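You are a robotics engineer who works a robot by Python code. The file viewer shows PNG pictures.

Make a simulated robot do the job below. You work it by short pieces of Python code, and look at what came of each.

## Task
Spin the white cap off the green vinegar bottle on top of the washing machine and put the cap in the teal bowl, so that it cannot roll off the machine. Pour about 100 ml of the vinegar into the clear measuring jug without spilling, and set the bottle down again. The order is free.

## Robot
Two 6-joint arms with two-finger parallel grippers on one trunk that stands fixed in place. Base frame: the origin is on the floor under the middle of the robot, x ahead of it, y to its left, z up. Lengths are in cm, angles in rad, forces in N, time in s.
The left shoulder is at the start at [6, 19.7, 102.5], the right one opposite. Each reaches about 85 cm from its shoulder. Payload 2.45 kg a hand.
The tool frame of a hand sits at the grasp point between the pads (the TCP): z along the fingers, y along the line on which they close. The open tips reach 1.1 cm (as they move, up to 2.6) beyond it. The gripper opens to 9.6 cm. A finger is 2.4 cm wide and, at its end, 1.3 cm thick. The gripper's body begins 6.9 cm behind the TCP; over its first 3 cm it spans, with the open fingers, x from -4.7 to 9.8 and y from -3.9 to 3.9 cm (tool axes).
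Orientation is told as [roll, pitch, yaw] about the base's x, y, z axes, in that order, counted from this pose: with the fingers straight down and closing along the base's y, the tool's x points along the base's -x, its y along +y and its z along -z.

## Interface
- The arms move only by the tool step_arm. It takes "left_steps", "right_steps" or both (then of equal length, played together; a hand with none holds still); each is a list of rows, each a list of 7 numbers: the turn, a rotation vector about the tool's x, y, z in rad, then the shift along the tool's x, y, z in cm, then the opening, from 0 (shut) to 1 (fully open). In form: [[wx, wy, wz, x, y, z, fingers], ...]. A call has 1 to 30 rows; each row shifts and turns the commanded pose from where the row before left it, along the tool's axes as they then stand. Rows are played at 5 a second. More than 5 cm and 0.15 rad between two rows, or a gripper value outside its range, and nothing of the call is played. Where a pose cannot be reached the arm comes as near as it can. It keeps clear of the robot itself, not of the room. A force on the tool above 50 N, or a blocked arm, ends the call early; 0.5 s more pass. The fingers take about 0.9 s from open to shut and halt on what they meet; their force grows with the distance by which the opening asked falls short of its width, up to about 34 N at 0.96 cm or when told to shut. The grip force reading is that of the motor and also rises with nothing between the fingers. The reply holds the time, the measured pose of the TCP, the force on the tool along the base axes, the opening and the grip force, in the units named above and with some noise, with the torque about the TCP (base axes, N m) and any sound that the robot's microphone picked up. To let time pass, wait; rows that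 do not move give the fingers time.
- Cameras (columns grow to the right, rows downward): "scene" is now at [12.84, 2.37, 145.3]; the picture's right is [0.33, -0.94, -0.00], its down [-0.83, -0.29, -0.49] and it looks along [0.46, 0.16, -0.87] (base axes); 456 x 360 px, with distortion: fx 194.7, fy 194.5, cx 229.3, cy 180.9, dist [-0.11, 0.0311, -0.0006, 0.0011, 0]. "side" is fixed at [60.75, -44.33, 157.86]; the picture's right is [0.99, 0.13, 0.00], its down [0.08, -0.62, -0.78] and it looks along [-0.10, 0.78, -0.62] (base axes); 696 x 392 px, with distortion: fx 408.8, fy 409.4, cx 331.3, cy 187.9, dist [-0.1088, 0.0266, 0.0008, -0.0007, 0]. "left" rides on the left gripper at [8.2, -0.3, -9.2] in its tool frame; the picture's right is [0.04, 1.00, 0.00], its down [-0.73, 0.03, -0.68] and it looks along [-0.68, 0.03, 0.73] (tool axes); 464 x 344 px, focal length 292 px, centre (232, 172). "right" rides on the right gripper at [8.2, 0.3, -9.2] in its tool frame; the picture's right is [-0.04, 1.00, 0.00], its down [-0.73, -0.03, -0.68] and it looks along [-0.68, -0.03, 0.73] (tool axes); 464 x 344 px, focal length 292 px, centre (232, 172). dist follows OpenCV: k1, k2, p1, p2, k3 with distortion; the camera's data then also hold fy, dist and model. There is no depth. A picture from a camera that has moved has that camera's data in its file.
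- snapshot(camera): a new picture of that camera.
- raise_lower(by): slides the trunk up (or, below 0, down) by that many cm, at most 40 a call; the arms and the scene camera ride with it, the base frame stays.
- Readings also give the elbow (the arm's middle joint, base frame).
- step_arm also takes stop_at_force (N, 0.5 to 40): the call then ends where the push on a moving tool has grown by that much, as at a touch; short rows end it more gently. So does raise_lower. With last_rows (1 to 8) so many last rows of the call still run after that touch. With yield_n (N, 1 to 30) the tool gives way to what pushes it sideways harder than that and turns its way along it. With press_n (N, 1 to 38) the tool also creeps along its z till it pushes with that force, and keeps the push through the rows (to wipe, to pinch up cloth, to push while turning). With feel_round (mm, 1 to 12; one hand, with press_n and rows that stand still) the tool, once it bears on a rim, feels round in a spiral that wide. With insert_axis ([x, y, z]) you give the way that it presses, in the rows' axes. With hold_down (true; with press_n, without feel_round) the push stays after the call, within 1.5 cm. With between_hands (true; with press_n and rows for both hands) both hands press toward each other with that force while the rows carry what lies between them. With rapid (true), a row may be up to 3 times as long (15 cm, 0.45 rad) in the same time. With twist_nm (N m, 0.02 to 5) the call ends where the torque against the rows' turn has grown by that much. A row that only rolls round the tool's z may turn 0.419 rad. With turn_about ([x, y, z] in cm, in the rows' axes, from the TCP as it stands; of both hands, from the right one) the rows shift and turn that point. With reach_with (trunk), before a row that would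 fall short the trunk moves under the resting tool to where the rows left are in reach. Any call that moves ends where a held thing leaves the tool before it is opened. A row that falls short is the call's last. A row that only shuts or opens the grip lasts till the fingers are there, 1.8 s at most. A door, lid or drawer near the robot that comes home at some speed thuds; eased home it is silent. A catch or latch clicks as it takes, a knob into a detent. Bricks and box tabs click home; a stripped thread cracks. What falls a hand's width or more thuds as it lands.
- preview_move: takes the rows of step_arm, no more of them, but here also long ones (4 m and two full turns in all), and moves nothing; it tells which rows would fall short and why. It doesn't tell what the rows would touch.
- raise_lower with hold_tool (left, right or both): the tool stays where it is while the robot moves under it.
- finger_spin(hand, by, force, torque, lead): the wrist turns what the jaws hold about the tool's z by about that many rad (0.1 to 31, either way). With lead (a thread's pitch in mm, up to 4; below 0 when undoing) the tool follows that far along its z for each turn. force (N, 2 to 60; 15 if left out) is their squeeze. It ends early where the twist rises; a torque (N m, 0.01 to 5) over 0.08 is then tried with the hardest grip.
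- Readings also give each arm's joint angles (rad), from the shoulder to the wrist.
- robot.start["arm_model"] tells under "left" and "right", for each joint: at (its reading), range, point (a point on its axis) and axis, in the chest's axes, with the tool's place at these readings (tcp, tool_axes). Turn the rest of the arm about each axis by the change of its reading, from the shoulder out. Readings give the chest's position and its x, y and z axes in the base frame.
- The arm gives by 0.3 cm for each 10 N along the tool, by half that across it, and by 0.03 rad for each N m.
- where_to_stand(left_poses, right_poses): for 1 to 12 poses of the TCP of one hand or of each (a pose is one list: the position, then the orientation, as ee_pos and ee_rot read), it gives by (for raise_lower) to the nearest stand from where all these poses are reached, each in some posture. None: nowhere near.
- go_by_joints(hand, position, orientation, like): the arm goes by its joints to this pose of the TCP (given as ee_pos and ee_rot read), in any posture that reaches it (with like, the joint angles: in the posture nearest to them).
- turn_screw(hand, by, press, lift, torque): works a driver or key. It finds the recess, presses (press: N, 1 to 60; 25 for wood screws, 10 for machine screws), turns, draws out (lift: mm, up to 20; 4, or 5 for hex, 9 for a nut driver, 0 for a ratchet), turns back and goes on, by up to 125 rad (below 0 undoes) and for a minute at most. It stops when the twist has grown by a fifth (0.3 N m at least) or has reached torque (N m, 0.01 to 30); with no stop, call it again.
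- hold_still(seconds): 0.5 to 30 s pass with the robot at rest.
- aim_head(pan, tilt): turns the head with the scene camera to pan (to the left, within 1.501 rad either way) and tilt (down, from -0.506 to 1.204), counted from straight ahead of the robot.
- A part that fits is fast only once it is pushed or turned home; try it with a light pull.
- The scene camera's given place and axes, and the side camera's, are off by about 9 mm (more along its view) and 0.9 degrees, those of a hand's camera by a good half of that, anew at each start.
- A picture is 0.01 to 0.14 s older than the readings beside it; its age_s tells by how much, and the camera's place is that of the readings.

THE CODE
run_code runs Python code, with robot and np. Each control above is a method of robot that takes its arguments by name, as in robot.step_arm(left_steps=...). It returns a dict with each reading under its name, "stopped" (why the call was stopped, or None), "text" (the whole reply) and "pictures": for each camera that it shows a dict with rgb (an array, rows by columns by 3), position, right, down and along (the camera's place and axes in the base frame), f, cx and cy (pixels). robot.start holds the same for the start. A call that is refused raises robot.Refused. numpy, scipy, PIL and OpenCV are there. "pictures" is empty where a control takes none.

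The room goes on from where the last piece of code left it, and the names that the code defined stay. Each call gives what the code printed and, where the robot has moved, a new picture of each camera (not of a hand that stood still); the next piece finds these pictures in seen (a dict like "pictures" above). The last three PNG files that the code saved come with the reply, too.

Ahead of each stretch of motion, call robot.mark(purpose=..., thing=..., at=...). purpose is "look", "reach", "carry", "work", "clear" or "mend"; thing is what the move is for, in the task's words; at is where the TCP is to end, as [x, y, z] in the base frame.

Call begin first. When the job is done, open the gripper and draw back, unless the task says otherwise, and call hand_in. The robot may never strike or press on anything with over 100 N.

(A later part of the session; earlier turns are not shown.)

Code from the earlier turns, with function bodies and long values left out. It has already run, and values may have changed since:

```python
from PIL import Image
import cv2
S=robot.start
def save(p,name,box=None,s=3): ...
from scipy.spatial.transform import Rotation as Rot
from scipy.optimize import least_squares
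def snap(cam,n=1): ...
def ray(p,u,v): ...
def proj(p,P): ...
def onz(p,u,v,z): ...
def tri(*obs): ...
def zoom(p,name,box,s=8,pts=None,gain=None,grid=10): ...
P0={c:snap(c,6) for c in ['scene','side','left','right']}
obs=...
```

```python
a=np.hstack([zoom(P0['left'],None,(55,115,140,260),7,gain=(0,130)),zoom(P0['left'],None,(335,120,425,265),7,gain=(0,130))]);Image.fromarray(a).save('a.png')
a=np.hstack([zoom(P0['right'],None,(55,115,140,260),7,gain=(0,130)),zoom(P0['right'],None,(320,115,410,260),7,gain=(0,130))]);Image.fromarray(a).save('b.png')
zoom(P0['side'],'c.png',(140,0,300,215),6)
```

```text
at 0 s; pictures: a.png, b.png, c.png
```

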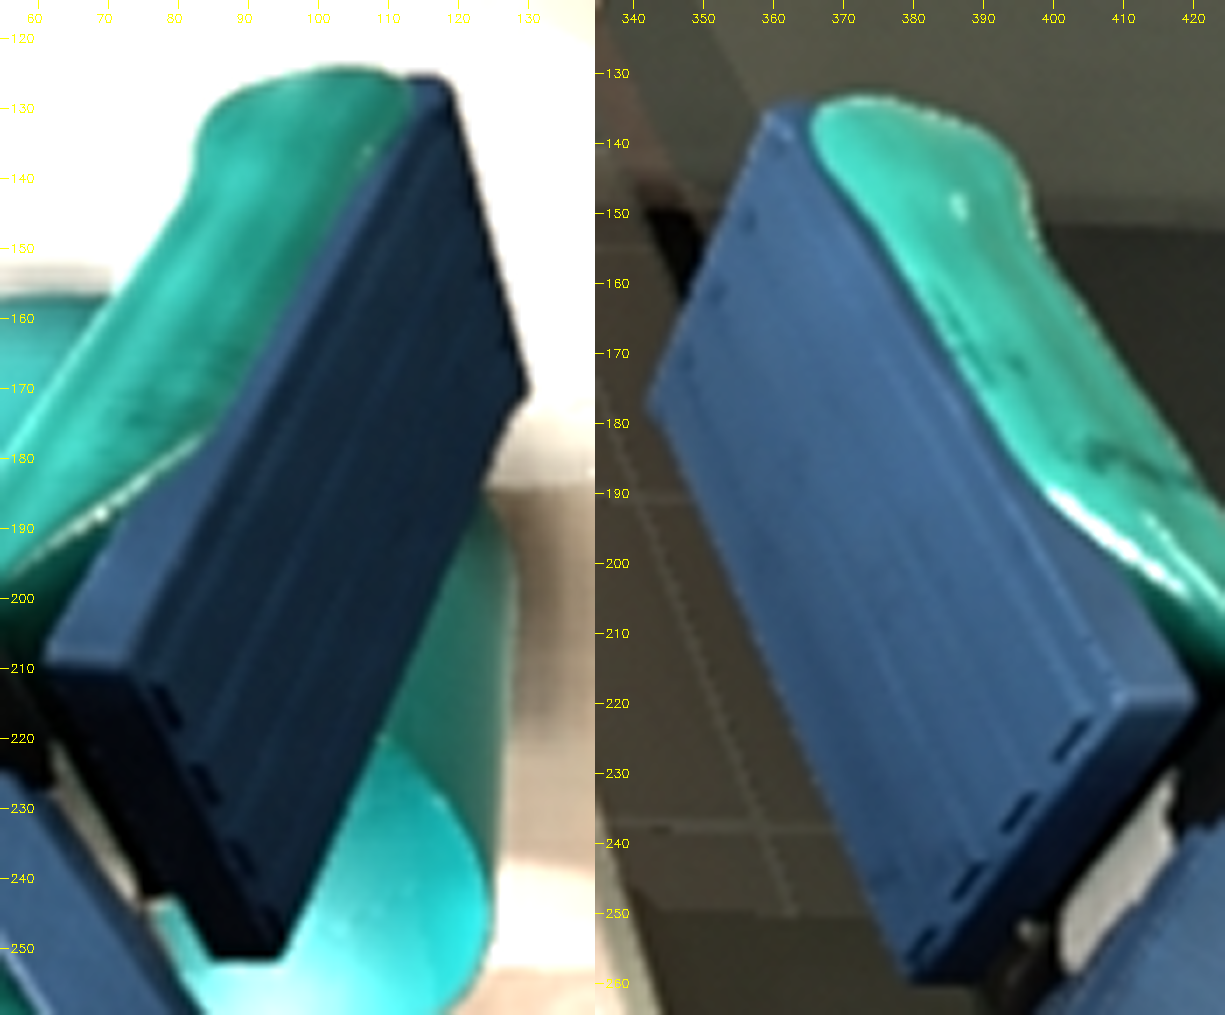

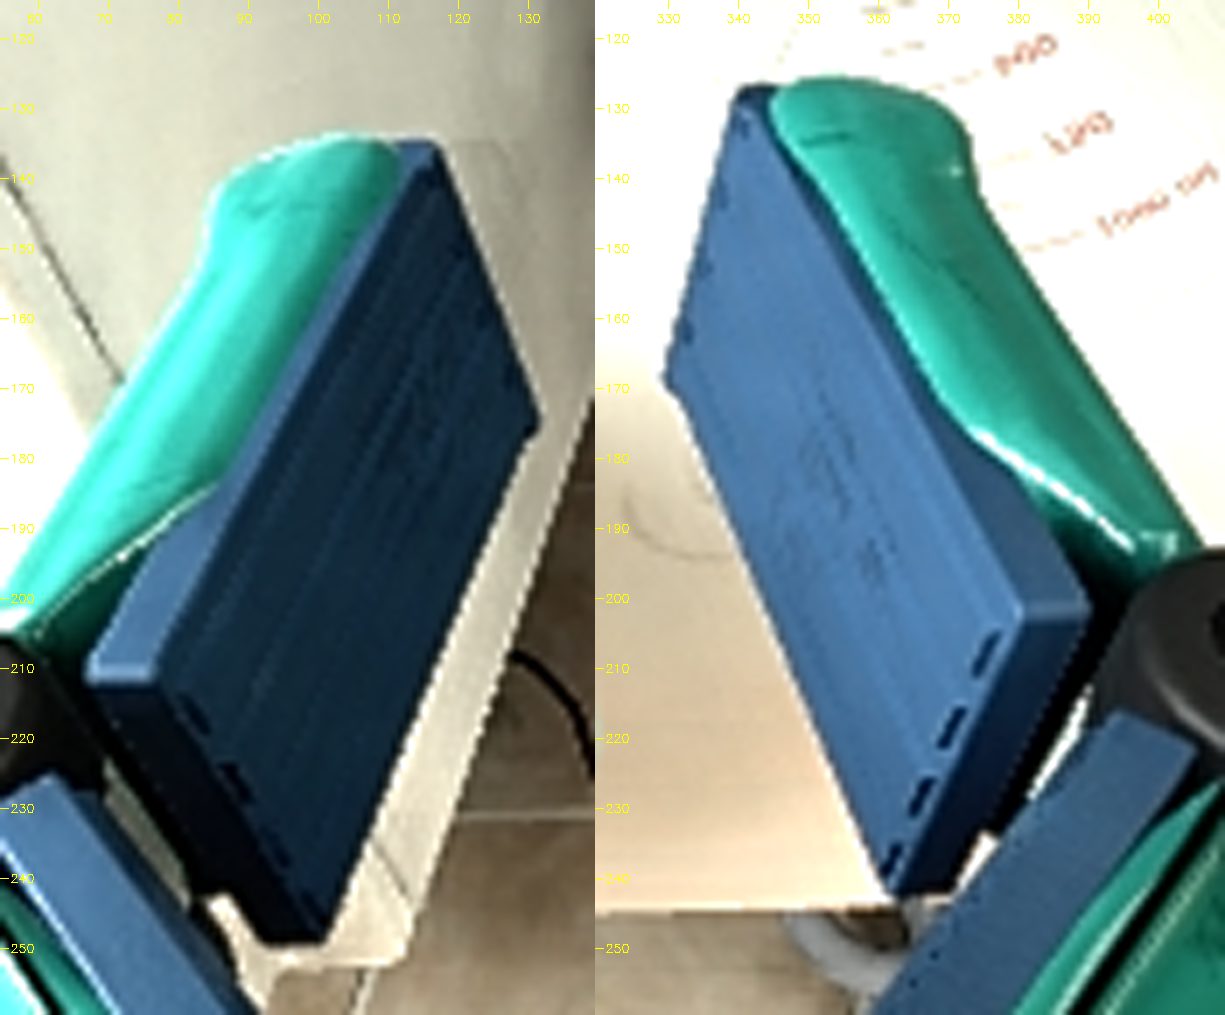

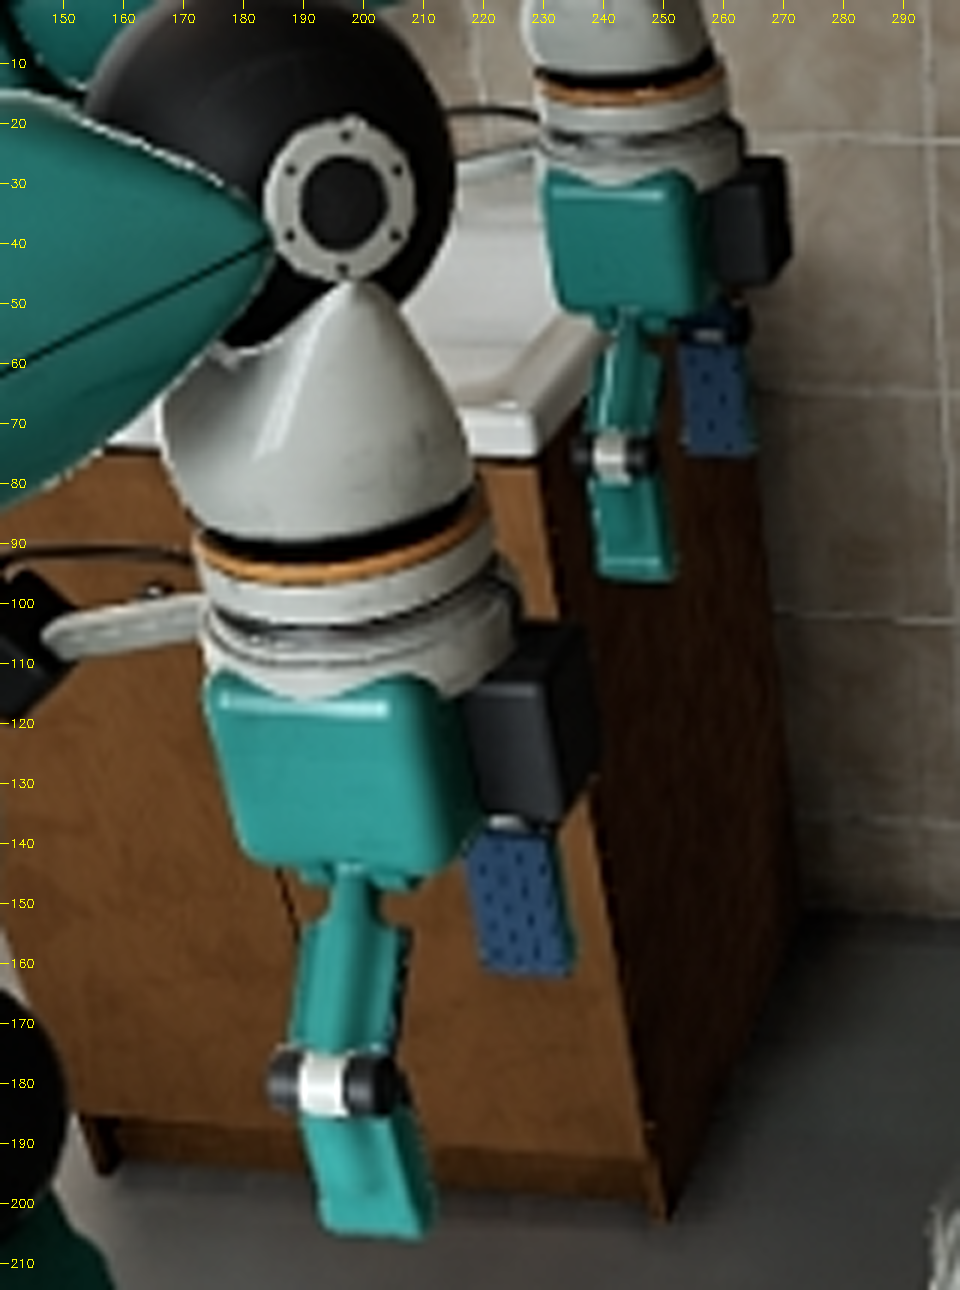

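```python
R0=np.diag([-1.,1,-1])
def Rof(rpy): return Rot.from_euler('xyz',rpy).as_matrix()@R0
def rpyof(R): return Rot.from_matrix(R@R0.T).as_euler('xyz')
def corr(p,c):
    B=np.stack([p['right'],p['down'],p['along']],1)
    U,_,Vt=np.linalg.svd(B);B=U@Vt
    q=dict(p); q['position']=np.array(p['position'])+B@c[:3]
    B2=B@Rot.from_rotvec(c[3:]).as_matrix()
    q['right'],q['down'],q['along']=B2.T
    return q
T0={h:(np.array(S[h+'_ee_pos']),Rof(S[h+'_ee_rot'])) for h in ['left','right']}
pads={'left':{(1,-1,0):(118.7,126),(-1,-1,0):(130.3,170.5),(1,-1,1):(73,210.3),(-1,-1,1):(94.7,251.7),(1,1,0):(359.3,135),(-1,1,0):(342,177),(1,1,1):(408.8,220),(-1,1,1):(379,259.5)},
'right':{(1,-1,0):(117.3,135),(-1,-1,0):(132,175),(1,-1,1):(77,211.8),(-1,-1,1):(100.7,249.5),(1,1,0):(339.5,127.5),(-1,1,0):(329,169),(1,1,1):(380.3,202.5),(-1,1,1):(362,243)}}
cams=['scene','side','left','right']
circ={'jrim':{'right':[(346,123),(356,107),(364,99),(380,89.3),(399,83),(406,82),(419,82.5),(432,88),(441,98),(443.5,109),(440,123),(433,133),(424,142),(416,148),(400,157.5),(390,161)],
 'left':[(70.5,138),(73.5,127),(84,117),(90,115),(105,113.3),(120,115),(134,120),(145,126),(159.5,143),(163,157),(160.5,170),(149,179),(143,181)],
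 'side':[(347.7,202),(295.7,208),(311.5,221),(343,193.5),(336,189)]},
 'jbot':{'right':[(323.5,84),(326,70),(335,57),(348,47.5),(362,44.2),(372,45)],'left':[(126,71),(137,69),(150,72),(162,80),(170,91),(173,102)],'side':[(303,251),(308,259),(315,262.5),(323,263.5),(332,262),(339,257.5),(343,250)],'scene':[(199,165),(203,169.3),(209,170.8),(216,169),(221,163)]},
 'brim':{'side':[(368,281),(376.5,257),(400,240.5),(427,235.6),(460,242),(490,263),(504,298),(497,323),(470,342.3),(440,344),(410,336),(382,315)],'right':[(184.7,222),(196,200),(220,186),(255,181),(290,188.5),(311,202),(319,220),(310,241),(286,255.5),(252,262),(215,255),(193,240)]},
 'bbot':{'side':[(397,353),(415,363.5),(432,366.5),(450,364)],'right':[(225,152),(240,147.5),(252,146.7),(270,149.5)],'scene':[(252,137.5),(262,143.5),(272,145.3),(284,143)]},
 'vbot':{'left':[(259,97),(264,90.3),(271,86.3),(279,85),(287,86.8),(293,91)],'side':[(323,191.5),(327,195.3),(333,196.7),(340,195.7),(344.3,192.3)],'scene':[(148,148.5),(153,150.8),(159,149.7),(163,145)]},
 'ctop':{'left':[(279.7,184),(283,177),(289,173.5),(296,172.4),(304,174.5),(308,180),(305,187),(298,191),(290,192),(283,189.5)],'side':[(326.5,132),(333.8,127.2),(341.3,132),(334,135.5)]},
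}
x0c={'jrim':[50,23,100,5.7],'jbot':[50,23,85.4,4.8],'brim':[72,5,97,12],'bbot':[72,5,85.4,9],'vbot':[49.7,45.6,85.4,3.3],'ctop':[49.7,45.6,104.7,1.8]}
names=list(obs)
def unpack(x):
    C={c:x[6*i:6*i+6] for i,c in enumerate(cams)};i=24
    Pt={n:x[i+3*j:i+3*j+3] for j,n in enumerate(names)};i+=3*len(names)
    Ci={n:x[i+4*j:i+4*j+4] for j,n in enumerate(circ)};i+=4*len(circ)
    return C,Pt,Ci,x[i:]
th=np.linspace(0,2*np.pi,181)
def circle(c,n=None):
    t=th if n is None else np.linspace(0,2*np.pi,n,endpoint=False)
    return np.stack([c[0]+c[3]*np.cos(t),c[1]+c[3]*np.sin(t),c[2]+0*t],1)
def dpoly(uv,q):
    a=uv[:-1];b=uv[1:];d=b-a;t=np.clip(((q-a)*d).sum(1)/(d*d).sum(1),0,1);e=a+t[:,None]*d-q
    n=np.linalg.norm(e,axis=1);i=n.argmin();return n[i]*np.sign(d[i,0]*e[i,1]-d[i,1]*e[i,0])
def res(x):
    C,Pt,Ci,g=unpack(x);Q={c:corr(P0[c],C[c]) for c in cams};r=[]
    for c in cams:
        k=1 if c in('scene','side') else .55
        r+=list(C[c][:3]/(np.array([.5,.5,.8])*k))+list(C[c][3:]/(.01*k))
    for n in names:
        for c,uv in obs[n].items(): r+=list((proj(Q[c],Pt[n])[0]-uv)/(.5 if n in('spot','cap') else 1.2))
    for n in circ:
        for c,l in circ[n].items():
            uv=proj(Q[c],circle(Ci[n])); r+=[dpoly(uv,np.array(q))/.8 for q in l]
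    w,zt,zb,H=g
    for h in pads:
        for (sx,sy,b),uv in pads[h].items():
            r+=list((proj(Q[h],T0[h][0]+T0[h][1]@[sx*w,sy*4.8,zb if b else zt])[0]-uv)/1.5)
    for h,uv in [('left',(259.7,75.3)),('right',(227,162))]:
        r+=list((proj(Q['side'],T0[h][0]+T0[h][1]@[0,4.8,zt])[0]-uv)/.7)
    r+=[(zt-1.1)/.1]
    r+=[(Pt[n][2]-H)/(.05 if n=='spot' else .3) for n in ['spot','FL','BL','FR']]
    r+=[(Ci[n][2]-H-.15)/.15 for n in['jbot','bbot','vbot']]
    for a,b in[('jrim','jbot'),('brim','bbot'),('ctop','vbot')]: r+=list((Ci[a][:2]-Ci[b][:2])/.05)
    r+=list((Ci['ctop'][:3]-Pt['cap'])/.05)
    return np.array(r)
x0=np.concatenate([np.zeros(24)]+[tri(*[(P0[c],)+uv for c,uv in obs[n].items()])[0] for n in names]+[x0c[n] for n in circ]+[[1.1,1.1,-2.7,85.4]])
sol=least_squares(res,x0,loss='soft_l1',x_scale='jac',max_nfev=60)
CC,Pt,Ci,g=unpack(sol.x);print(sol.cost,len(sol.fun));print(CC,Pt,Ci,g,sep='\n')
sd=np.sqrt(np.diag(np.linalg.inv(sol.jac.T@sol.jac)));print(unpack(sd)[2:])
Q0={c:corr(P0[c],CC[c]) for c in cams}
H=g[3];bx,by=Ci['ctop'][:2]
pts=np.vstack([circle(Ci[n],60) for n in Ci]+[circle([bx,by,H+z,r],40) for z,r in[(12.5,3.3),(16.6,1.7)]])
zoom(Q0['side'],'a.png',(280,115,380,275),8,pts)
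zoom(Q0['left'],'b.png',(230,70,340,205),9,pts)
```

```text
39.04870136378296 230
{'scene': array([ 0.405, -0.136,  1.411, -0.014,  0.007,  0.003]), 'side': array([ 0.425,  0.132,  0.223, -0.007, -0.006,  0.006]), 'left': array([-0.394, -0.208,  0.647, -0.004,  0.   , -0.005]), 'right': array([ 0.204, -0.235, -0.062, -0.002,  0.002,  0.001])}
{'spot': array([83.836, 45.86 , 84.79 ]), 'cap': array([ 49.914,  44.836, 103.887]), 'FL': array([41.799, 55.465, 84.756]), 'BL': array([98.958, 55.447, 84.558]), 'FR': array([41.997, -3.659, 84.806])}
{'jrim': array([49.961, 22.299, 99.214,  5.855]), 'jbot': array([49.956, 22.295, 84.929,  4.948]), 'brim': array([73.962,  5.225, 96.442, 12.507]), 'bbot': array([73.959,  5.226, 84.917, 10.35 ]), 'vbot': array([49.915, 44.838, 84.947,  3.298]), 'ctop': array([ 49.924,  44.835, 103.897,   1.708])}
[ 1.134  1.033 -3.191 84.784]
({'jrim': array([0.152, 0.103, 0.203, 0.039]), 'jbot': array([0.159, 0.111, 0.335, 0.078]), 'brim': array([0.284, 0.175, 0.277, 0.088]), 'bbot': array([0.289, 0.18 , 0.363, 0.186]), 'vbot': array([0.189, 0.151, 0.344, 0.11 ]), 'ctop': array([0.186, 0.138, 0.221, 0.039])}, array([0.027, 0.121, 0.129, 0.339]))
at 0 s; pictures: a.png, b.png
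```

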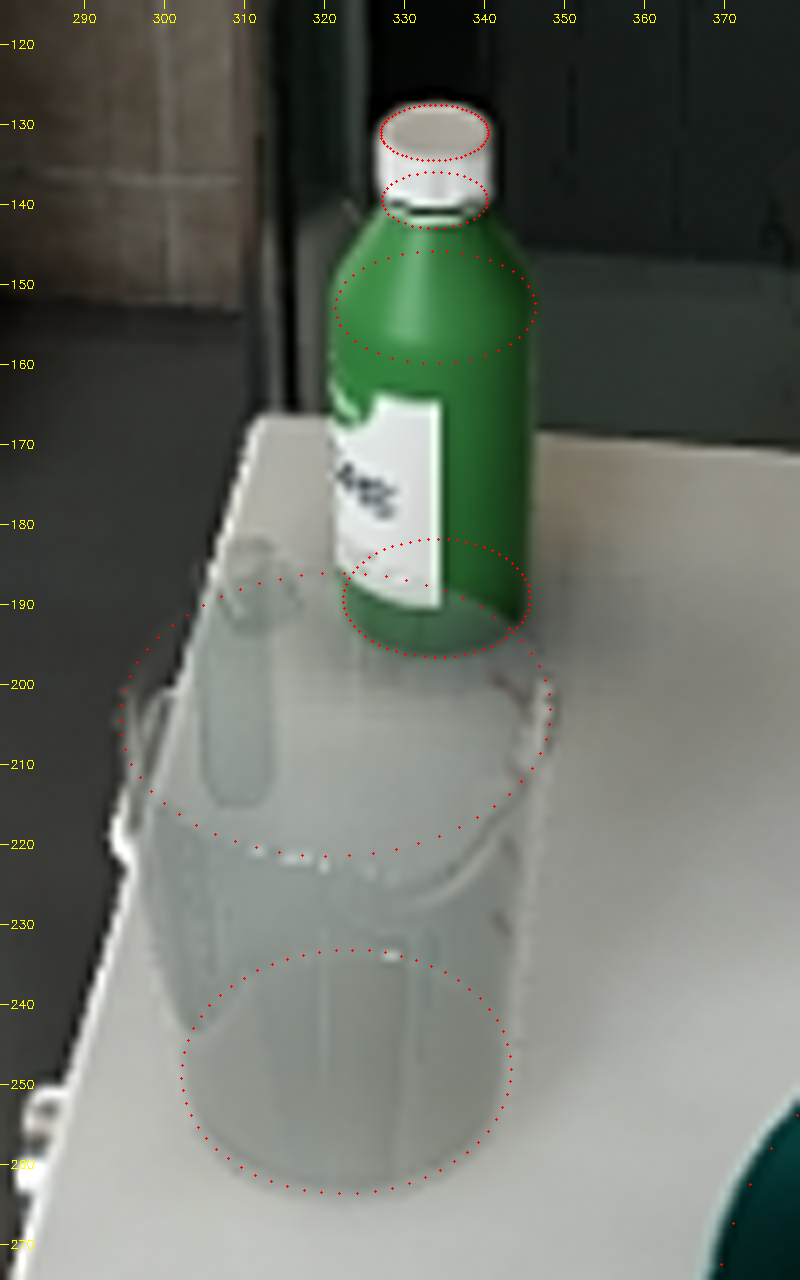

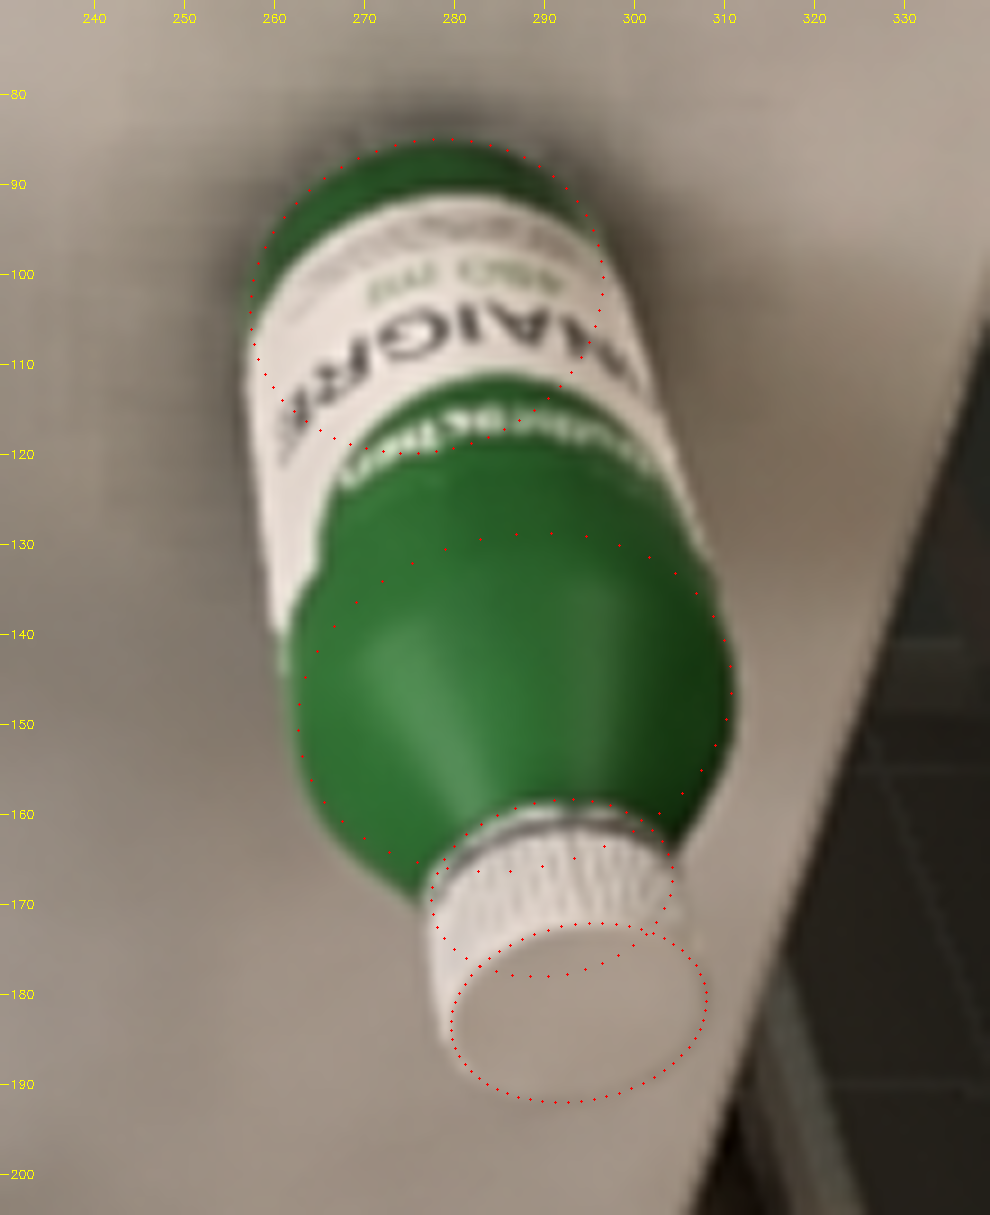

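```python
AM=S['arm_model']
def fk(h,q,chest=np.array([0.1,0.01,102.36]),full=False):
    m=AM[h];R=np.eye(3);t=np.zeros(3);pts=[]
    for i in range(7):
        p=np.array(m['point'][i]);pts.append(R@p+t+chest)
        a=np.array(m['axis'][i])
        if np.linalg.norm(a)<.5: continue
        Ri=Rot.from_rotvec(a/np.linalg.norm(a)*(q[i]-m['at'][i])).as_matrix()
        t=R@(p-Ri@p)+t;R=R@Ri
    P=R@np.array(m['tcp'])+t+chest;RR=R@np.array(m['tool_axes']).T
    return (P,RR,np.array(pts)) if full else (P,RR)
idx=[0,1,3,4,5,6]
def ik(h,P,R,q0,chest=np.array([0.1,0.01,102.36])):
    rg=np.array(AM[h]['range'])[idx]
    def f(x):
        q=np.zeros(7);q[idx]=x;p,r=fk(h,q,chest)
        return np.r_[p-P,20*Rot.from_matrix(r@R.T).as_rotvec()]
    s=least_squares(f,np.clip(np.array(q0)[idx],rg[:,0]+1e-4,rg[:,1]-1e-4),bounds=(rg[:,0],rg[:,1]))
    q=np.zeros(7);q[idx]=s.x;return q,np.linalg.norm(s.fun)
def Rside(az,p,roll=0):
    az,p,roll=np.radians([az,p,roll])
    z=np.array([np.cos(az)*np.cos(p),np.sin(az)*np.cos(p),-np.sin(p)]);y=np.array([-np.sin(az),np.cos(az),0])
    return np.stack([np.cross(y,z),y,z],1)@Rot.from_rotvec([0,0,roll]).as_matrix()
for uv in [(95,208),(130,203),(150,193),(60,197),(20,178)]: print('tray',onz(Q0['scene'],*uv,0))
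print('frame',tri((Q0['scene'],174,75),(Q0['left'],316,190)))
qL=S['left_joint angles']
for az in [20,0,-20,-40]:
    q,e=ik('left',np.array([49.9,44.85,94]),Rside(az,20),[0.5,1,0,2,0,-1,0]);print(az,q,round(e,2),fk('left',q,full=True)[2][[3,5]].ravel())
for az in [-50,-65,-80]:
  for P,ro in [([36,22,97],0),([38,22,102],-90),([38,22,102],90)]:
    q2,e=ik('left',np.array(P),Rside(az,20,ro),q);print(az,P,ro,q2,round(e,2),fk('left',q2,full=True)[2][[3,5]].ravel(),-Rside(az,20,ro)[:,0])
q,e=ik('right',np.array([36,22,106]),R0,S['right_joint angles']);print(q,e)
q,e=ik('right',np.array([36,22,111]),R0,S['right_joint angles']);print(q,e)
for i in range(3):
    r=robot.hold_still(seconds=1);print(r['left_wrist_force'],r['left_ft_torque'],r['right_wrist_force'])
print(r['text'])
```

```text
tray [ 27.255 122.708   0.   ]
tray [41.406 96.541  0.   ]
tray [54.949 85.098  0.   ]
tray [ 24.346 159.945   0.   ]
tray [ 26.131 212.366   0.   ]
frame (array([72.575, 51.715, 92.302]), [7.462776678381257, 7.4627766783812595])
20 [ 0.617  0.362  0.     2.371 -0.209 -0.956 -0.252] 0.0 [ 18.426  38.286 127.739  30.333  37.726 101.58 ]
0 [ 0.805  0.36   0.     2.225 -0.918 -0.848  0.088] 0.0 [ 16.534  40.279 127.04   29.077  44.847 101.58 ]
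-20 [ 0.9    0.433  0.     1.972 -1.56  -0.938  0.476] 0.0 [ 16.775  42.347 125.032  30.331  51.968 101.579]
-40 [ 0.918  0.563  0.     1.644 -1.991 -1.183  0.731] 0.0 [ 18.725  44.369 121.642  33.945  58.232 101.578]
-50 [36, 22, 97] 0 [ 0.781  0.143  0.     2.566 -1.821 -1.012  0.249] 0.11 [ 11.929  36.391 131.176  22.732  38.062 104.589] [ 0.22  -0.262  0.94 ]
-50 [38, 22, 102] -90 [ 0.67   0.002  0.     2.491 -1.861 -1.013  2.08 ] 0.0 [  8.879  33.313 133.192  24.612  37.947 109.583] [0.766 0.643 0.   ]
-50 [38, 22, 102] 90 [ 0.67   0.002  0.     2.491 -1.861 -1.013 -1.062] 0.0 [  8.884  33.317 133.19   24.615  37.951 109.58 ] [-0.766 -0.643  0.   ]
-65 [36, 22, 97] 0 [ 0.736  0.223  0.     2.381 -2.104 -1.112  0.409] 0.0 [ 14.101  37.512 129.949  27.196  40.871 104.579] [ 0.145 -0.31   0.94 ]
-65 [38, 22, 102] -90 [ 0.646  0.115  0.     2.3   -2.118 -1.164  2.188] 0.0 [ 11.938  35.164 131.853  29.195  40.869 109.582] [0.906 0.423 0.   ]
-65 [38, 22, 102] 90 [ 0.646  0.116  0.     2.3   -2.118 -1.164 -0.954] 0.0 [ 11.942  35.167 131.851  29.199  40.872 109.58 ] [-0.906 -0.423  0.   ]
-80 [36, 22, 97] 0 [ 0.666  0.317  0.     2.194 -2.324 -1.248  0.516] 0.0 [ 16.907  38.278 128.434  32.38   42.507 104.579] [ 0.059 -0.337  0.94 ]
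-80 [38, 22, 102] -90 [ 0.59   0.232  0.     2.109 -2.313 -1.327  2.252] 0.0 [ 15.315  36.455 130.23   34.379  42.505 109.582] [0.985 0.174 0.   ]
-80 [38, 22, 102] 90 [ 0.59   0.232  0.     2.109 -2.313 -1.327 -0.89 ] 0.0 [ 15.319  36.457 130.227  34.383  42.507 109.579] [-0.985 -0.174  0.   ]
[-1.013  0.923  0.     1.039 -0.183  1.481  1.057] 1.7329371160445937e-14
[-1.028  0.953  0.     0.812 -0.179  1.678  1.036] 8.103780696175445e-15
[-0.7, 0.3, -0.2] [-0.01, -0.01, -0.01] [-0.1, -0.4, 0.6]
[0.4, -0.1, 0.6] [0.0, -0.02, 0.01] [0.3, 0.3, 0.8]
[-0.4, -0.1, 0.3] [0.01, -0.01, -0.01] [0.0, 0.0, 1.3]
time_s: 3.0
left_ee_pos: [32.93, 36.92, 120.56]
left_ee_rot: [-0.001, 0.0, 0.0]
left_wrist_force: [-0.4, -0.1, 0.3]
left_mean force: [0.11, 0.11, -0.09]
left_ft_torque: [0.01, -0.01, -0.01]
left_grip_width: 9.61
left_grip_force: 0.1
left_joint angles: [0.089, -0.101, 0.0, 1.438, -0.354, 1.761, -0.166]
left_elbow: [6.05, 31.52, 133.98]
right_ee_pos: [37.05, 2.8, 120.42]
right_ee_rot: [0.001, 0.001, 0.0]
right_wrist_force: [0.0, 0.0, 1.3]
right_mean force: [-0.21, -0.05, 0.11]
right_ft_torque: [0.02, 0.04, 0.02]
right_grip_width: 9.58
right_grip_force: 0.2
right_joint angles: [-0.845, 0.457, 0.0, 1.18, -0.234, 1.766, 0.829]
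right_elbow: [18.2, -17.05, 134.22]
trunk travel left (down, up): [-50.0, 9.0]
chest position: [0.09, 0.01, 102.36]
chest axes: [[1.0, 0.0, -0.0004], [0.0, 1.0, 0.0], [0.0004, 0.0, 1.0]]
head pan, tilt: [0.337, 1.063]
at 3 s; pictures: scene, side
```

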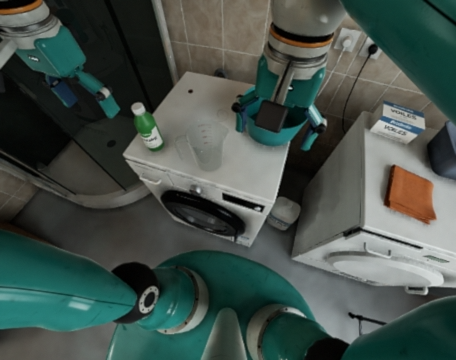

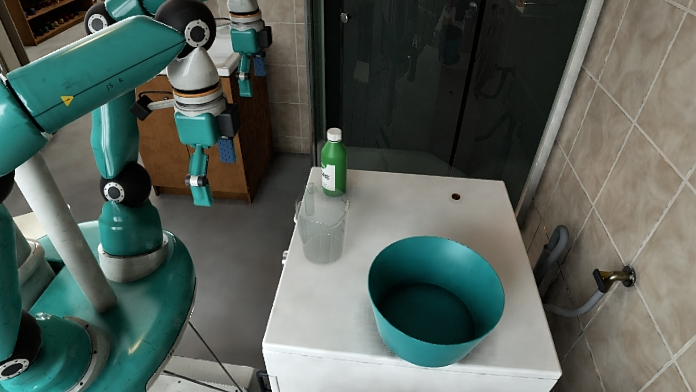

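```python
from scipy.spatial.transform import Slerp
from math import comb
last=r
def pose(h,r=None):
    r=r or last; return np.array(r[h+'_ee_pos'],float),Rof(r[h+'_ee_rot'])
cmd={h:pose(h) for h in['left','right']}
def ease(t): return t*t*(3-2*t)
def bez(cp,s):
    n=len(cp)-1; return sum(comb(n,i)*s**i*(1-s)**(n-i)*np.array(c,float) for i,c in enumerate(cp))
def path(h,cps,R1,n,g0,g1=None,rspan=(0,1),start=None,es=ease):
    Pa,Ra=start or cmd[h]; g1=g0 if g1 is None else g1
    sl=Slerp([0,1],Rot.from_matrix([Ra,R1]));out=[]
    for i in range(1,n+1):
        t=i/n;s=es(t);sr=es(np.clip((t-rspan[0])/(rspan[1]-rspan[0]),0,1))
        out.append((bez([Pa]+list(cps),s),sl(sr).as_matrix(),g0+(g1-g0)*s))
    return out
def rows(h,ps,start=None):
    P,R=start or cmd[h];out=[]
    for p,r_,g_ in ps:
        out.append([float(v) for v in np.r_[Rot.from_matrix(R.T@r_).as_rotvec(),R.T@(p-P),g_]]);P,R=p,r_
    return out
def chk(h,ps,show=True,q=None,start=None):
    q=last[h+'_joint angles'] if q is None else q;a=np.array(rows(h,ps,start))
    print(h,'max rot',np.linalg.norm(a[:,:3],axis=1).max().round(3),'max step',np.linalg.norm(a[:,3:6],axis=1).max().round(2))
    for p,r_,g_ in ps:
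        q,e=ik(h,p,r_,q,np.array(last['chest position']))
        if show: print(p.round(1),q.round(2),round(e,2))
    return q
def go(L=None,R=None,quiet=False,**kw):
    global last
    a={}
    if L: a['left_steps']=rows('left',L)
    if R: a['right_steps']=rows('right',R)
    last=robot.step_arm(**a,**kw)
    for h,ps in(('left',L),('right',R)):
        if ps:
            m=pose(h)
            if not quiet: print(h,'err',(m[0]-ps[-1][0]).round(2),Rot.from_matrix(m[1]@ps[-1][1].T).as_rotvec().round(3))
            cmd[h]=m if last['stopped'] else ps[-1][:2]
    if not quiet or last['stopped']: print(last['stopped'],last['text'])
    return last
print('handle',tri((Q0['left'],185,116),(Q0['side'],310,186),(Q0['scene'],176,139)))
B=np.array([49.92,44.83,94.4]);Rg=Rside(-30,20)
pre=B-8*Rg[:,2]
pl=path('left',[[35,44,112],pre-5*Rg[:,2],pre],Rg,16,1)
chk('left',pl)
print(robot.preview_move(left_steps=rows('left',pl))['text'])
```

```text
handle (array([45.986, 30.952, 96.841]), [0.3386778028361767, 0.158567925447899, 0.46128097377085214])
left max rot 0.123 max step 3.21
[ 33.   37.2 120.3] [ 0.1  -0.11  0.    1.46 -0.35  1.73 -0.18] 0.0
[ 33.2  37.8 119.4] [ 0.15 -0.13  0.    1.49 -0.32  1.67 -0.23] 0.0
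[ 33.6  38.9 118.1] [ 0.23 -0.16  0.    1.55 -0.28  1.56 -0.31] 0.0
[ 34.1  40.2 116.3] [ 0.33 -0.18  0.    1.62 -0.21  1.43 -0.43] 0.0
[ 34.7  41.7 114.1] [ 0.46 -0.19  0.    1.69 -0.11  1.28 -0.6 ] 0.0
[ 35.5  43.3 111.6] [ 0.6  -0.18  0.    1.76  0.04  1.14 -0.82] 0.0
[ 36.4  44.9 108.9] [ 0.73 -0.15  0.    1.82  0.23  1.02 -1.08] 0.0
[ 37.4  46.3 106.3] [ 0.84 -0.08  0.    1.86  0.44  0.95 -1.37] 0.0
[ 38.5  47.5 103.8] [ 0.93 -0.01  0.    1.88  0.65  0.93 -1.64] 0.0
[ 39.5  48.3 101.7] [ 1.    0.08  0.    1.89  0.83  0.96 -1.89] 0.0
[ 40.6  48.8 100. ] [ 1.04  0.17  0.    1.88  0.96  1.   -2.08] 0.0
[41.5 49.  98.7] [ 1.06  0.25  0.    1.86  1.06  1.06 -2.23] 0.0
[42.3 49.  97.9] [ 1.07  0.31  0.    1.84  1.13  1.11 -2.33] 0.0
[42.9 48.8 97.4] [ 1.08  0.35  0.    1.83  1.17  1.16 -2.4 ] 0.0
[43.3 48.7 97.2] [ 1.08  0.38  0.    1.82  1.2   1.19 -2.44] 0.0
[43.4 48.6 97.1] [ 1.08  0.39  0.    1.82  1.21  1.2  -2.46] 0.0
every row is in reach
at 3 s; pictures: scene, side
```

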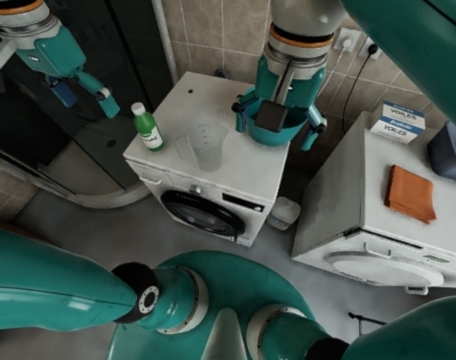

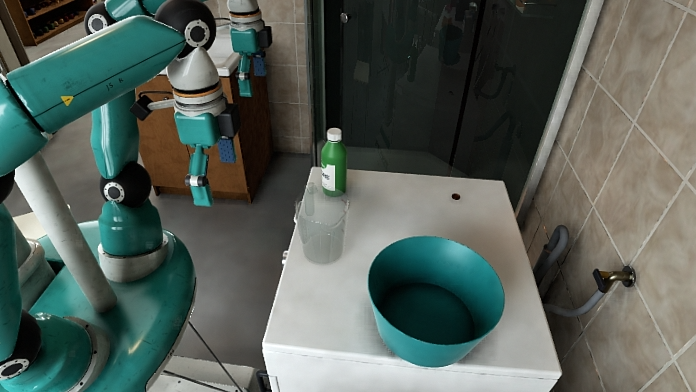

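```python
robot.mark(purpose='reach',thing='green vinegar bottle',at=B.tolist())
go(L=pl)
def cs(c,n=4): return corr(snap(c,n),CC[c])
L1=cs('left')
prof=[(0.15,3.3),(4,3.35),(9,3.35),(13,3.35),(16.6,1.7),(17.2,1.78),(19.1,1.71)]
pts=np.vstack([circle([bx,by,H+z,r_],80) for z,r_ in prof])
zoom(L1,'a.png',(0,0,464,344),3,pts,grid=20);
```

```text
left err [ 0.02 -0.01  0.01] [-0.002  0.001  0.004]
None time_s: 7.1
left_ee_pos: [43.43, 48.58, 97.15]
left_ee_rot: [-0.006, -1.222, -0.514]
left_wrist_force: [0.4, 0.4, 0.0]
left_ft_torque: [0.01, -0.04, 0.0]
left_grip_width: 9.61
left_grip_force: 0.1
left_joint angles: [1.08, 0.384, 0.0, 1.82, 1.208, 1.197, -2.45]
left_elbow: [13.41, 42.9, 125.65]
right_ee_pos: [37.06, 2.81, 120.41]
right_ee_rot: [0.001, 0.001, 0.0]
right_wrist_force: [0.1, 0.3, -0.1]
right_ft_torque: [0.01, 0.0, 0.0]
right_grip_width: 9.58
right_grip_force: 0.0
right_joint angles: [-0.843, 0.459, 0.0, 1.178, -0.234, 1.766, 0.829]
right_elbow: [17.87, -17.01, 133.99]
left joints allow a turn about the tool's z of: [0.524, -5.411]
trunk travel left (down, up): [-50.0, 9.0]
chest position: [0.09, 0.01, 102.36]
chest axes: [[1.0, 0.0, -0.0004], [0.0, 1.0, 0.0], [0.0004, 0.0, 1.0]]
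head pan, tilt: [0.337, 1.063]
at 7 s; pictures: scene, left, side, a.png
```

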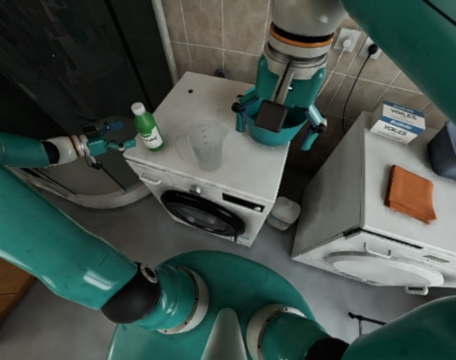

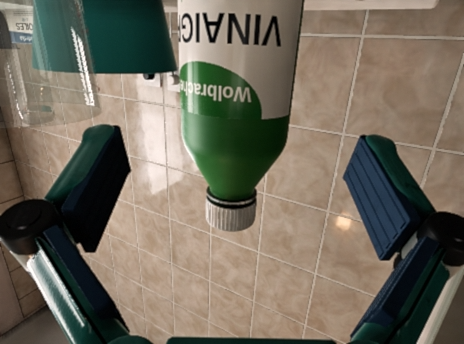

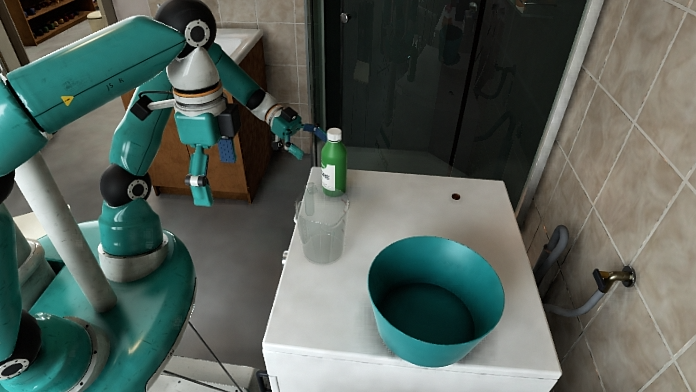

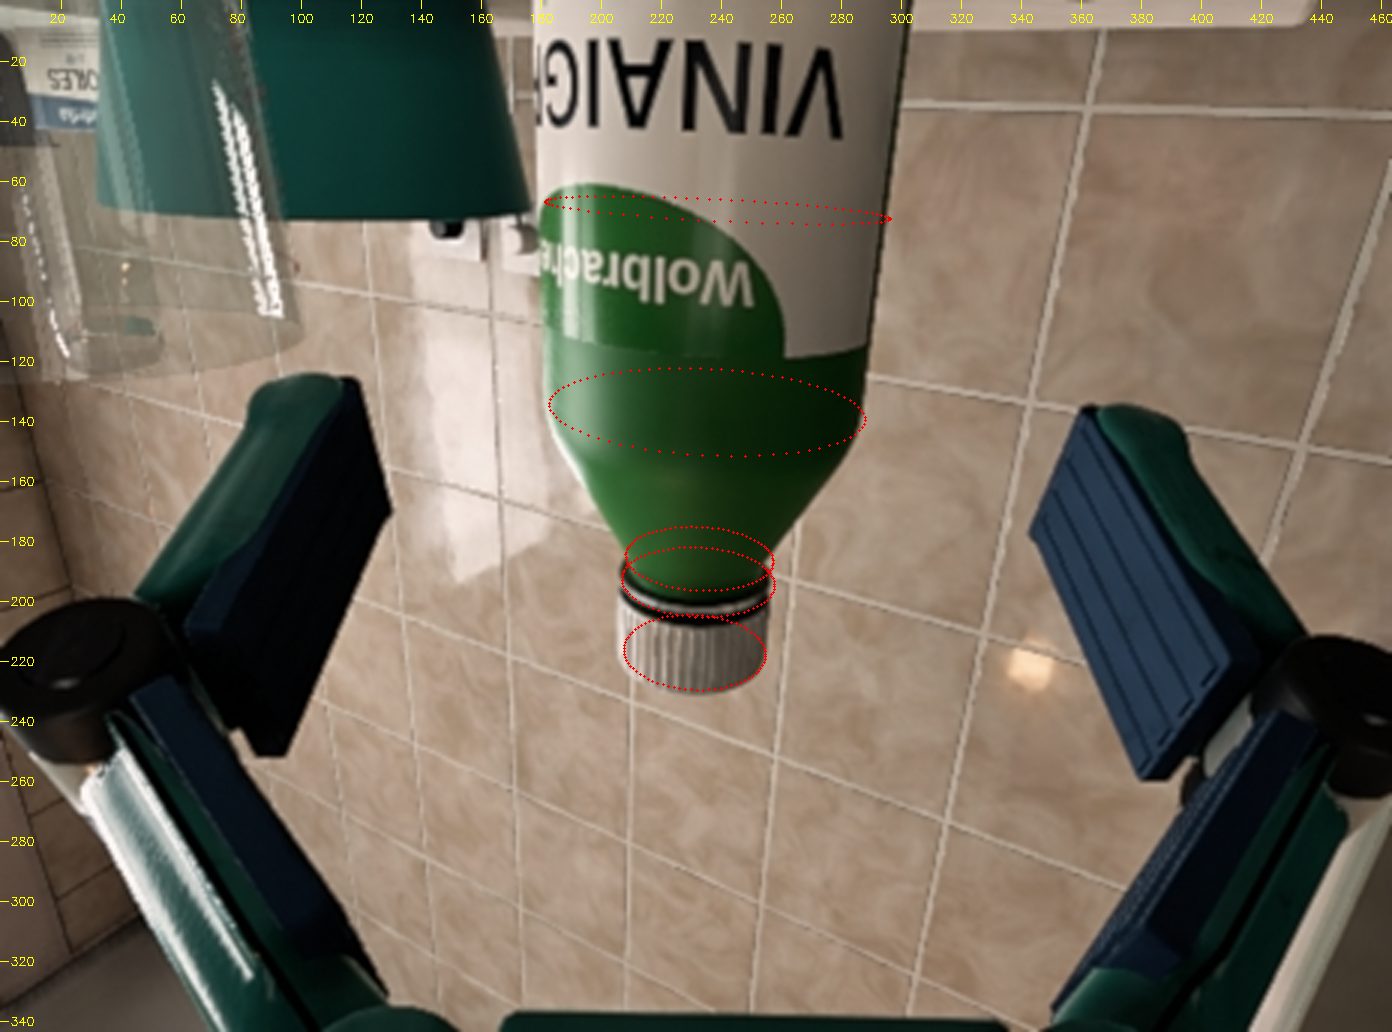

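```python
r=robot.hold_still(seconds=2);tare=np.array(r['left_mean force']);print('tare',tare)
B=B-0.05*Rg[:,1]
pl=path('left',[B],Rg,7,1)+[(B,Rg,g_) for g_ in(.85,.74,.66,.55,.5,.5)]
go(L=pl)
L2=cs('left');zoom(L2,'a.png',(0,0,464,344),3,pts,grid=20);
```

```text
tare [0.02 0.18 0.  ]
left err [ 0.01  0.09 -0.04] [-0.003 -0.001  0.004]
None time_s: 13.2
left_ee_pos: [49.91, 44.88, 94.36]
left_ee_rot: [-0.006, -1.224, -0.514]
left_wrist_force: [-0.7, 0.0, 1.1]
left_mean force: [-0.3, 0.21, 0.46]
left_ft_torque: [-0.02, 0.07, -0.02]
left_grip_width: 6.66
left_grip_force: 32.8
left_joint angles: [0.915, 0.478, 0.0, 1.817, 1.337, 1.049, -2.505]
left_elbow: [17.26, 43.26, 123.85]
right_ee_pos: [37.05, 2.81, 120.41]
right_ee_rot: [0.001, 0.001, 0.0]
right_wrist_force: [-0.1, 0.6, -0.2]
right_mean force: [-0.09, 0.02, -0.07]
right_ft_torque: [0.02, 0.01, 0.02]
right_grip_width: 9.58
right_grip_force: 0.0
right_joint angles: [-0.843, 0.457, 0.0, 1.178, -0.234, 1.766, 0.829]
right_elbow: [18.1, -16.91, 133.95]
left joints allow a turn about the tool's z of: [0.349, -5.411]
trunk travel left (down, up): [-50.0, 9.0]
chest position: [0.09, 0.02, 102.36]
chest axes: [[1.0, 0.0, -0.0004], [0.0, 1.0, -0.0001], [0.0004, 0.0001, 1.0]]
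head pan, tilt: [0.337, 1.063]
at 13 s; pictures: scene, left, side, a.png
```

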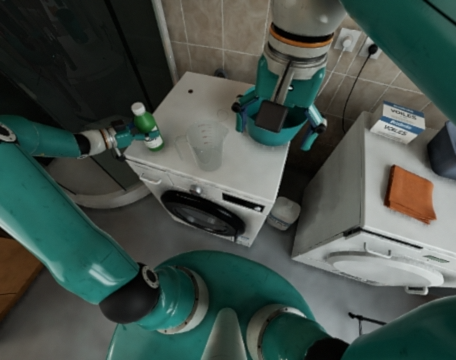

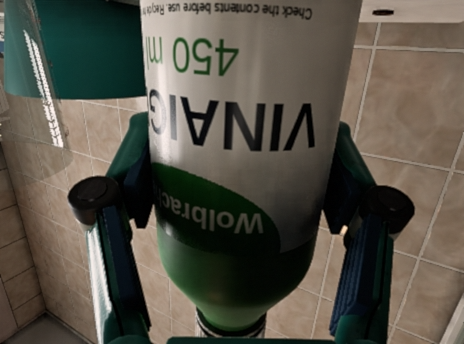

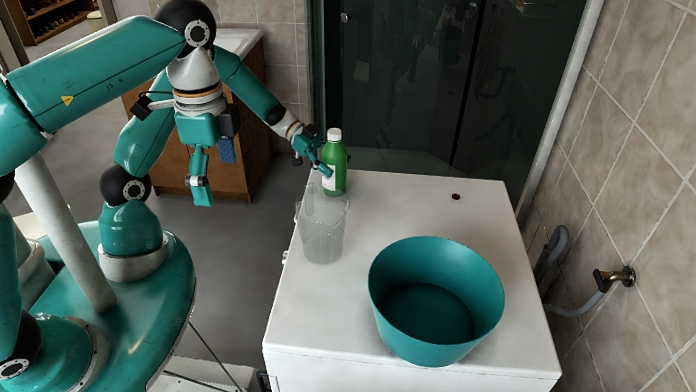

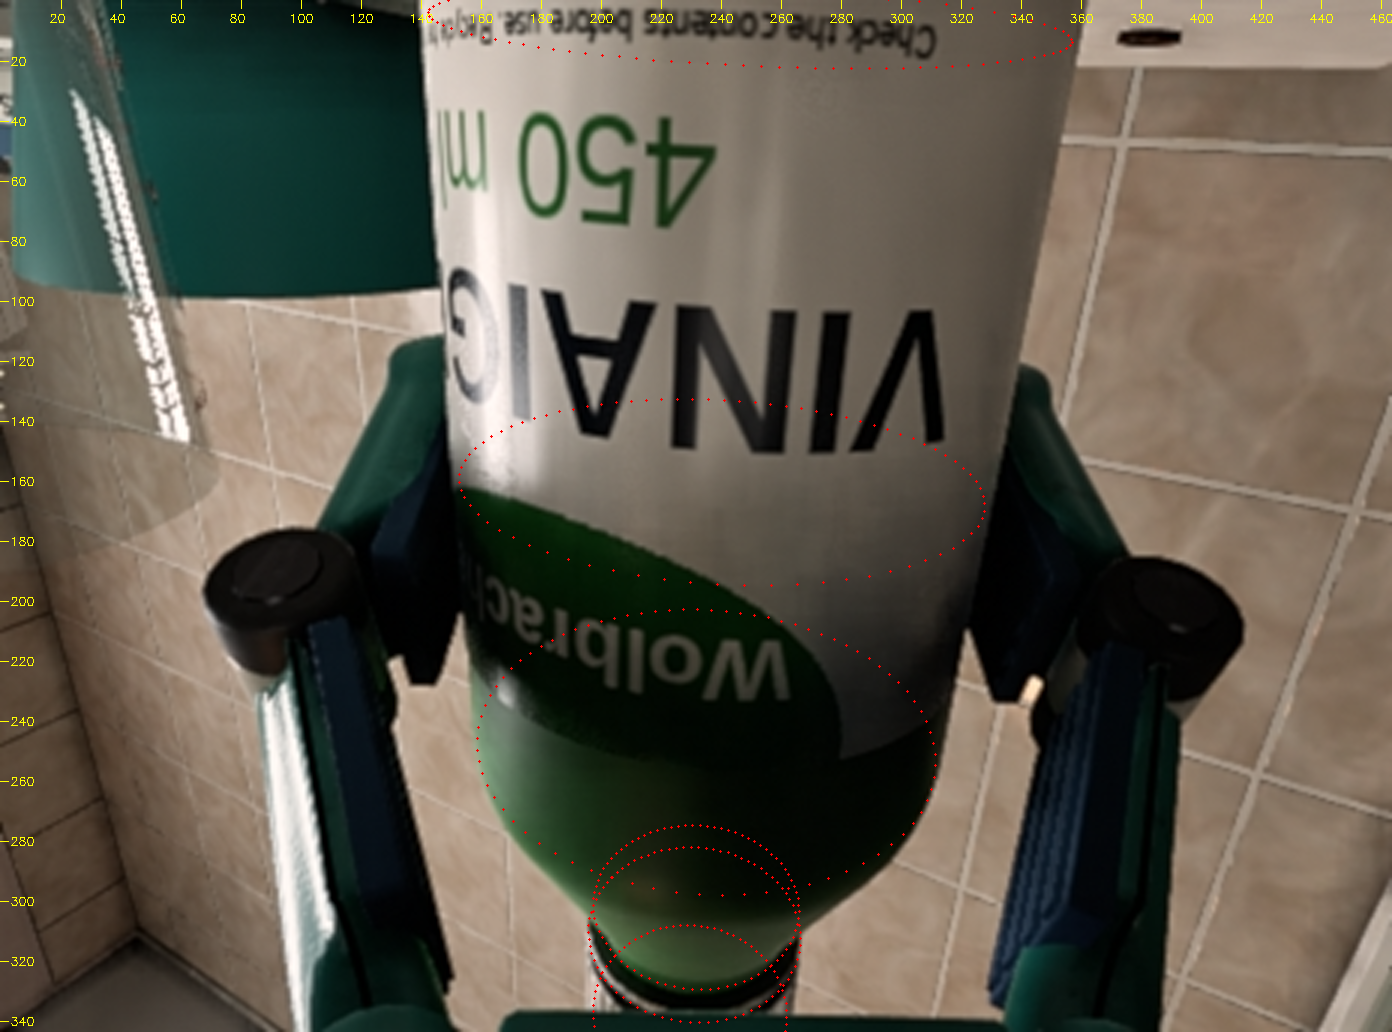

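```python
Pg,Rgm=pose('left');Pg_cmd=cmd['left']
axT=Rgm.T@[0,0,1.]                       # bottle axis in tool
capT=Rgm.T@(np.array([49.90,44.82,103.92])-Pg)
print(axT,capT)
U=np.array([36.5,20.5,98.]);RU=Rside(-75,20)
pl=path('left',[B+[0,0,5],[36,47,98.5],[32,36,98],U],RU,20,.5,rspan=(.12,1))
capU=U+RU@capT;print(capU)
pr=[cmd['right']+(1,)]*5+path('right',[[37,12,120],capU+[0,0,11],capU+[0,0,5.5]],R0,15,1,.62)
chk('left',pl);chk('right',pr)
print('handle clearance',min(np.linalg.norm((p+r_@[0,y,z])[:2]-[46,31]) for p,r_,_ in pl for y,z in[(5,1.9),(-5,1.9),(6.2,-3),(-6.2,-3),(0,3.6)]))
print(robot.preview_move(left_steps=rows('left',pl),right_steps=rows('right',pr))['text'])
```

```text
[-0.94  -0.002 -0.34 ] [-8.998 -0.077 -3.229]
[ 36.437  20.439 107.56 ]
left max rot 0.067 max step 2.92
[49.9 44.8 94.5] [ 0.91  0.48  0.    1.82  1.34  1.05 -2.51] 0.0
[49.8 44.8 94.9] [ 0.91  0.47  0.    1.82  1.33  1.05 -2.5 ] 0.0
[49.6 44.8 95.5] [ 0.91  0.45  0.    1.82  1.32  1.05 -2.49] 0.0
[49.1 44.9 96.1] [ 0.92  0.44  0.    1.82  1.3   1.07 -2.47] 0.0
[48.2 44.9 96.8] [ 0.94  0.42  0.    1.81  1.25  1.11 -2.45] 0.0
[46.9 44.8 97.3] [ 0.96  0.41  0.    1.81  1.2   1.15 -2.43] 0.0
[45.2 44.6 97.7] [ 0.99  0.39  0.    1.81  1.15  1.21 -2.43] 0.0
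[43.3 44.1 98.1] [ 1.01  0.38  0.    1.82  1.09  1.26 -2.44] 0.0
[41.3 43.2 98.2] [ 1.04  0.36  0.    1.85  1.04  1.32 -2.46] 0.0
[39.4 41.9 98.3] [ 1.06  0.34  0.    1.88  0.98  1.36 -2.49] 0.0
[37.7 40.1 98.3] [ 1.06  0.31  0.    1.93  0.93  1.38 -2.53] 0.0
[36.3 37.8 98.3] [ 1.05  0.29  0.    1.99  0.89  1.39 -2.56] 0.0
[35.4 35.2 98.2] [ 1.02  0.27  0.    2.05  0.86  1.38 -2.59] 0.0
[35.  32.3 98.1] [ 0.97  0.25  0.    2.12  0.85  1.35 -2.62] 0.0
[34.9 29.4 98.1] [ 0.9   0.24  0.    2.17  0.85  1.31 -2.63] 0.0
[35.2 26.6 98. ] [ 0.83  0.24  0.    2.22  0.86  1.27 -2.64] 0.0
[35.6 24.2 98. ] [ 0.76  0.24  0.    2.25  0.88  1.24 -2.64] 0.0
[36.  22.2 98. ] [ 0.69  0.25  0.    2.27  0.9   1.21 -2.63] 0.0
[36.4 20.9 98. ] [ 0.65  0.26  0.    2.27  0.91  1.19 -2.63] 0.0
[36.5 20.5 98. ] [ 0.64  0.26  0.    2.28  0.92  1.18 -2.63] 0.0
right max rot 0.0 max step 2.26
[ 37.    2.8 120.4] [-0.84  0.46  0.    1.19 -0.23  1.76  0.83] 0.0
[ 37.    2.8 120.4] [-0.84  0.46  0.    1.19 -0.23  1.76  0.83] 0.0
[ 37.    2.8 120.4] [-0.84  0.46  0.    1.19 -0.23  1.76  0.83] 0.0
[ 37.    2.8 120.4] [-0.84  0.46  0.    1.19 -0.23  1.76  0.83] 0.0
[ 37.    2.8 120.4] [-0.84  0.46  0.    1.19 -0.23  1.76  0.83] 0.0
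[ 37.    3.2 120.4] [-0.85  0.47  0.    1.18 -0.23  1.76  0.83] 0.0
[ 37.    4.1 120.4] [-0.86  0.49  0.    1.15 -0.23  1.77  0.85] 0.0
[ 37.    5.6 120.3] [-0.88  0.53  0.    1.11 -0.22  1.77  0.86] 0.0
[ 37.    7.5 120.1] [-0.9   0.58  0.    1.05 -0.22  1.79  0.88] 0.0
[ 36.9   9.7 119.8] [-0.93  0.64  0.    0.98 -0.21  1.8   0.91] 0.0
[ 36.9  11.9 119.5] [-0.95  0.7   0.    0.9  -0.21  1.82  0.93] 0.0
[ 36.8  14.1 119. ] [-0.97  0.77  0.    0.81 -0.2   1.84  0.94] 0.0
[ 36.7  16.  118.3] [-0.99  0.84  0.    0.73 -0.2   1.86  0.96] 0.0
[ 36.6  17.6 117.5] [-1.    0.89  0.    0.67 -0.19  1.87  0.97] 0.0
[ 36.5  18.9 116.6] [-1.01  0.93  0.    0.65 -0.19  1.86  0.98] 0.0
[ 36.5  19.7 115.6] [-1.02  0.94  0.    0.66 -0.19  1.84  0.99] 0.0
[ 36.5  20.2 114.6] [-1.02  0.94  0.    0.69 -0.19  1.8   1.  ] 0.0
[ 36.4  20.4 113.8] [-1.02  0.93  0.    0.74 -0.18  1.77  1.01] 0.0
[ 36.4  20.4 113.3] [-1.02  0.93  0.    0.77 -0.18  1.74  1.01] 0.0
[ 36.4  20.4 113.1] [-1.01  0.92  0.    0.78 -0.18  1.73  1.01] 0.0
handle clearance 5.8477974254386975
right hand would fall short: row 10, 11, 12, 13, 14, 15, 16, 17 (row 10: the arm would meet the robot's body; short by 1.8 cm and 0.0 rad; no clear posture reaches the last pose from here; it does with the tool turned by [0.524, 0.0, 0.0] rad about the base axes; with reach_with the robot looks for a place from which the rows are in reach)
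at 13 s; pictures: scene, side
```

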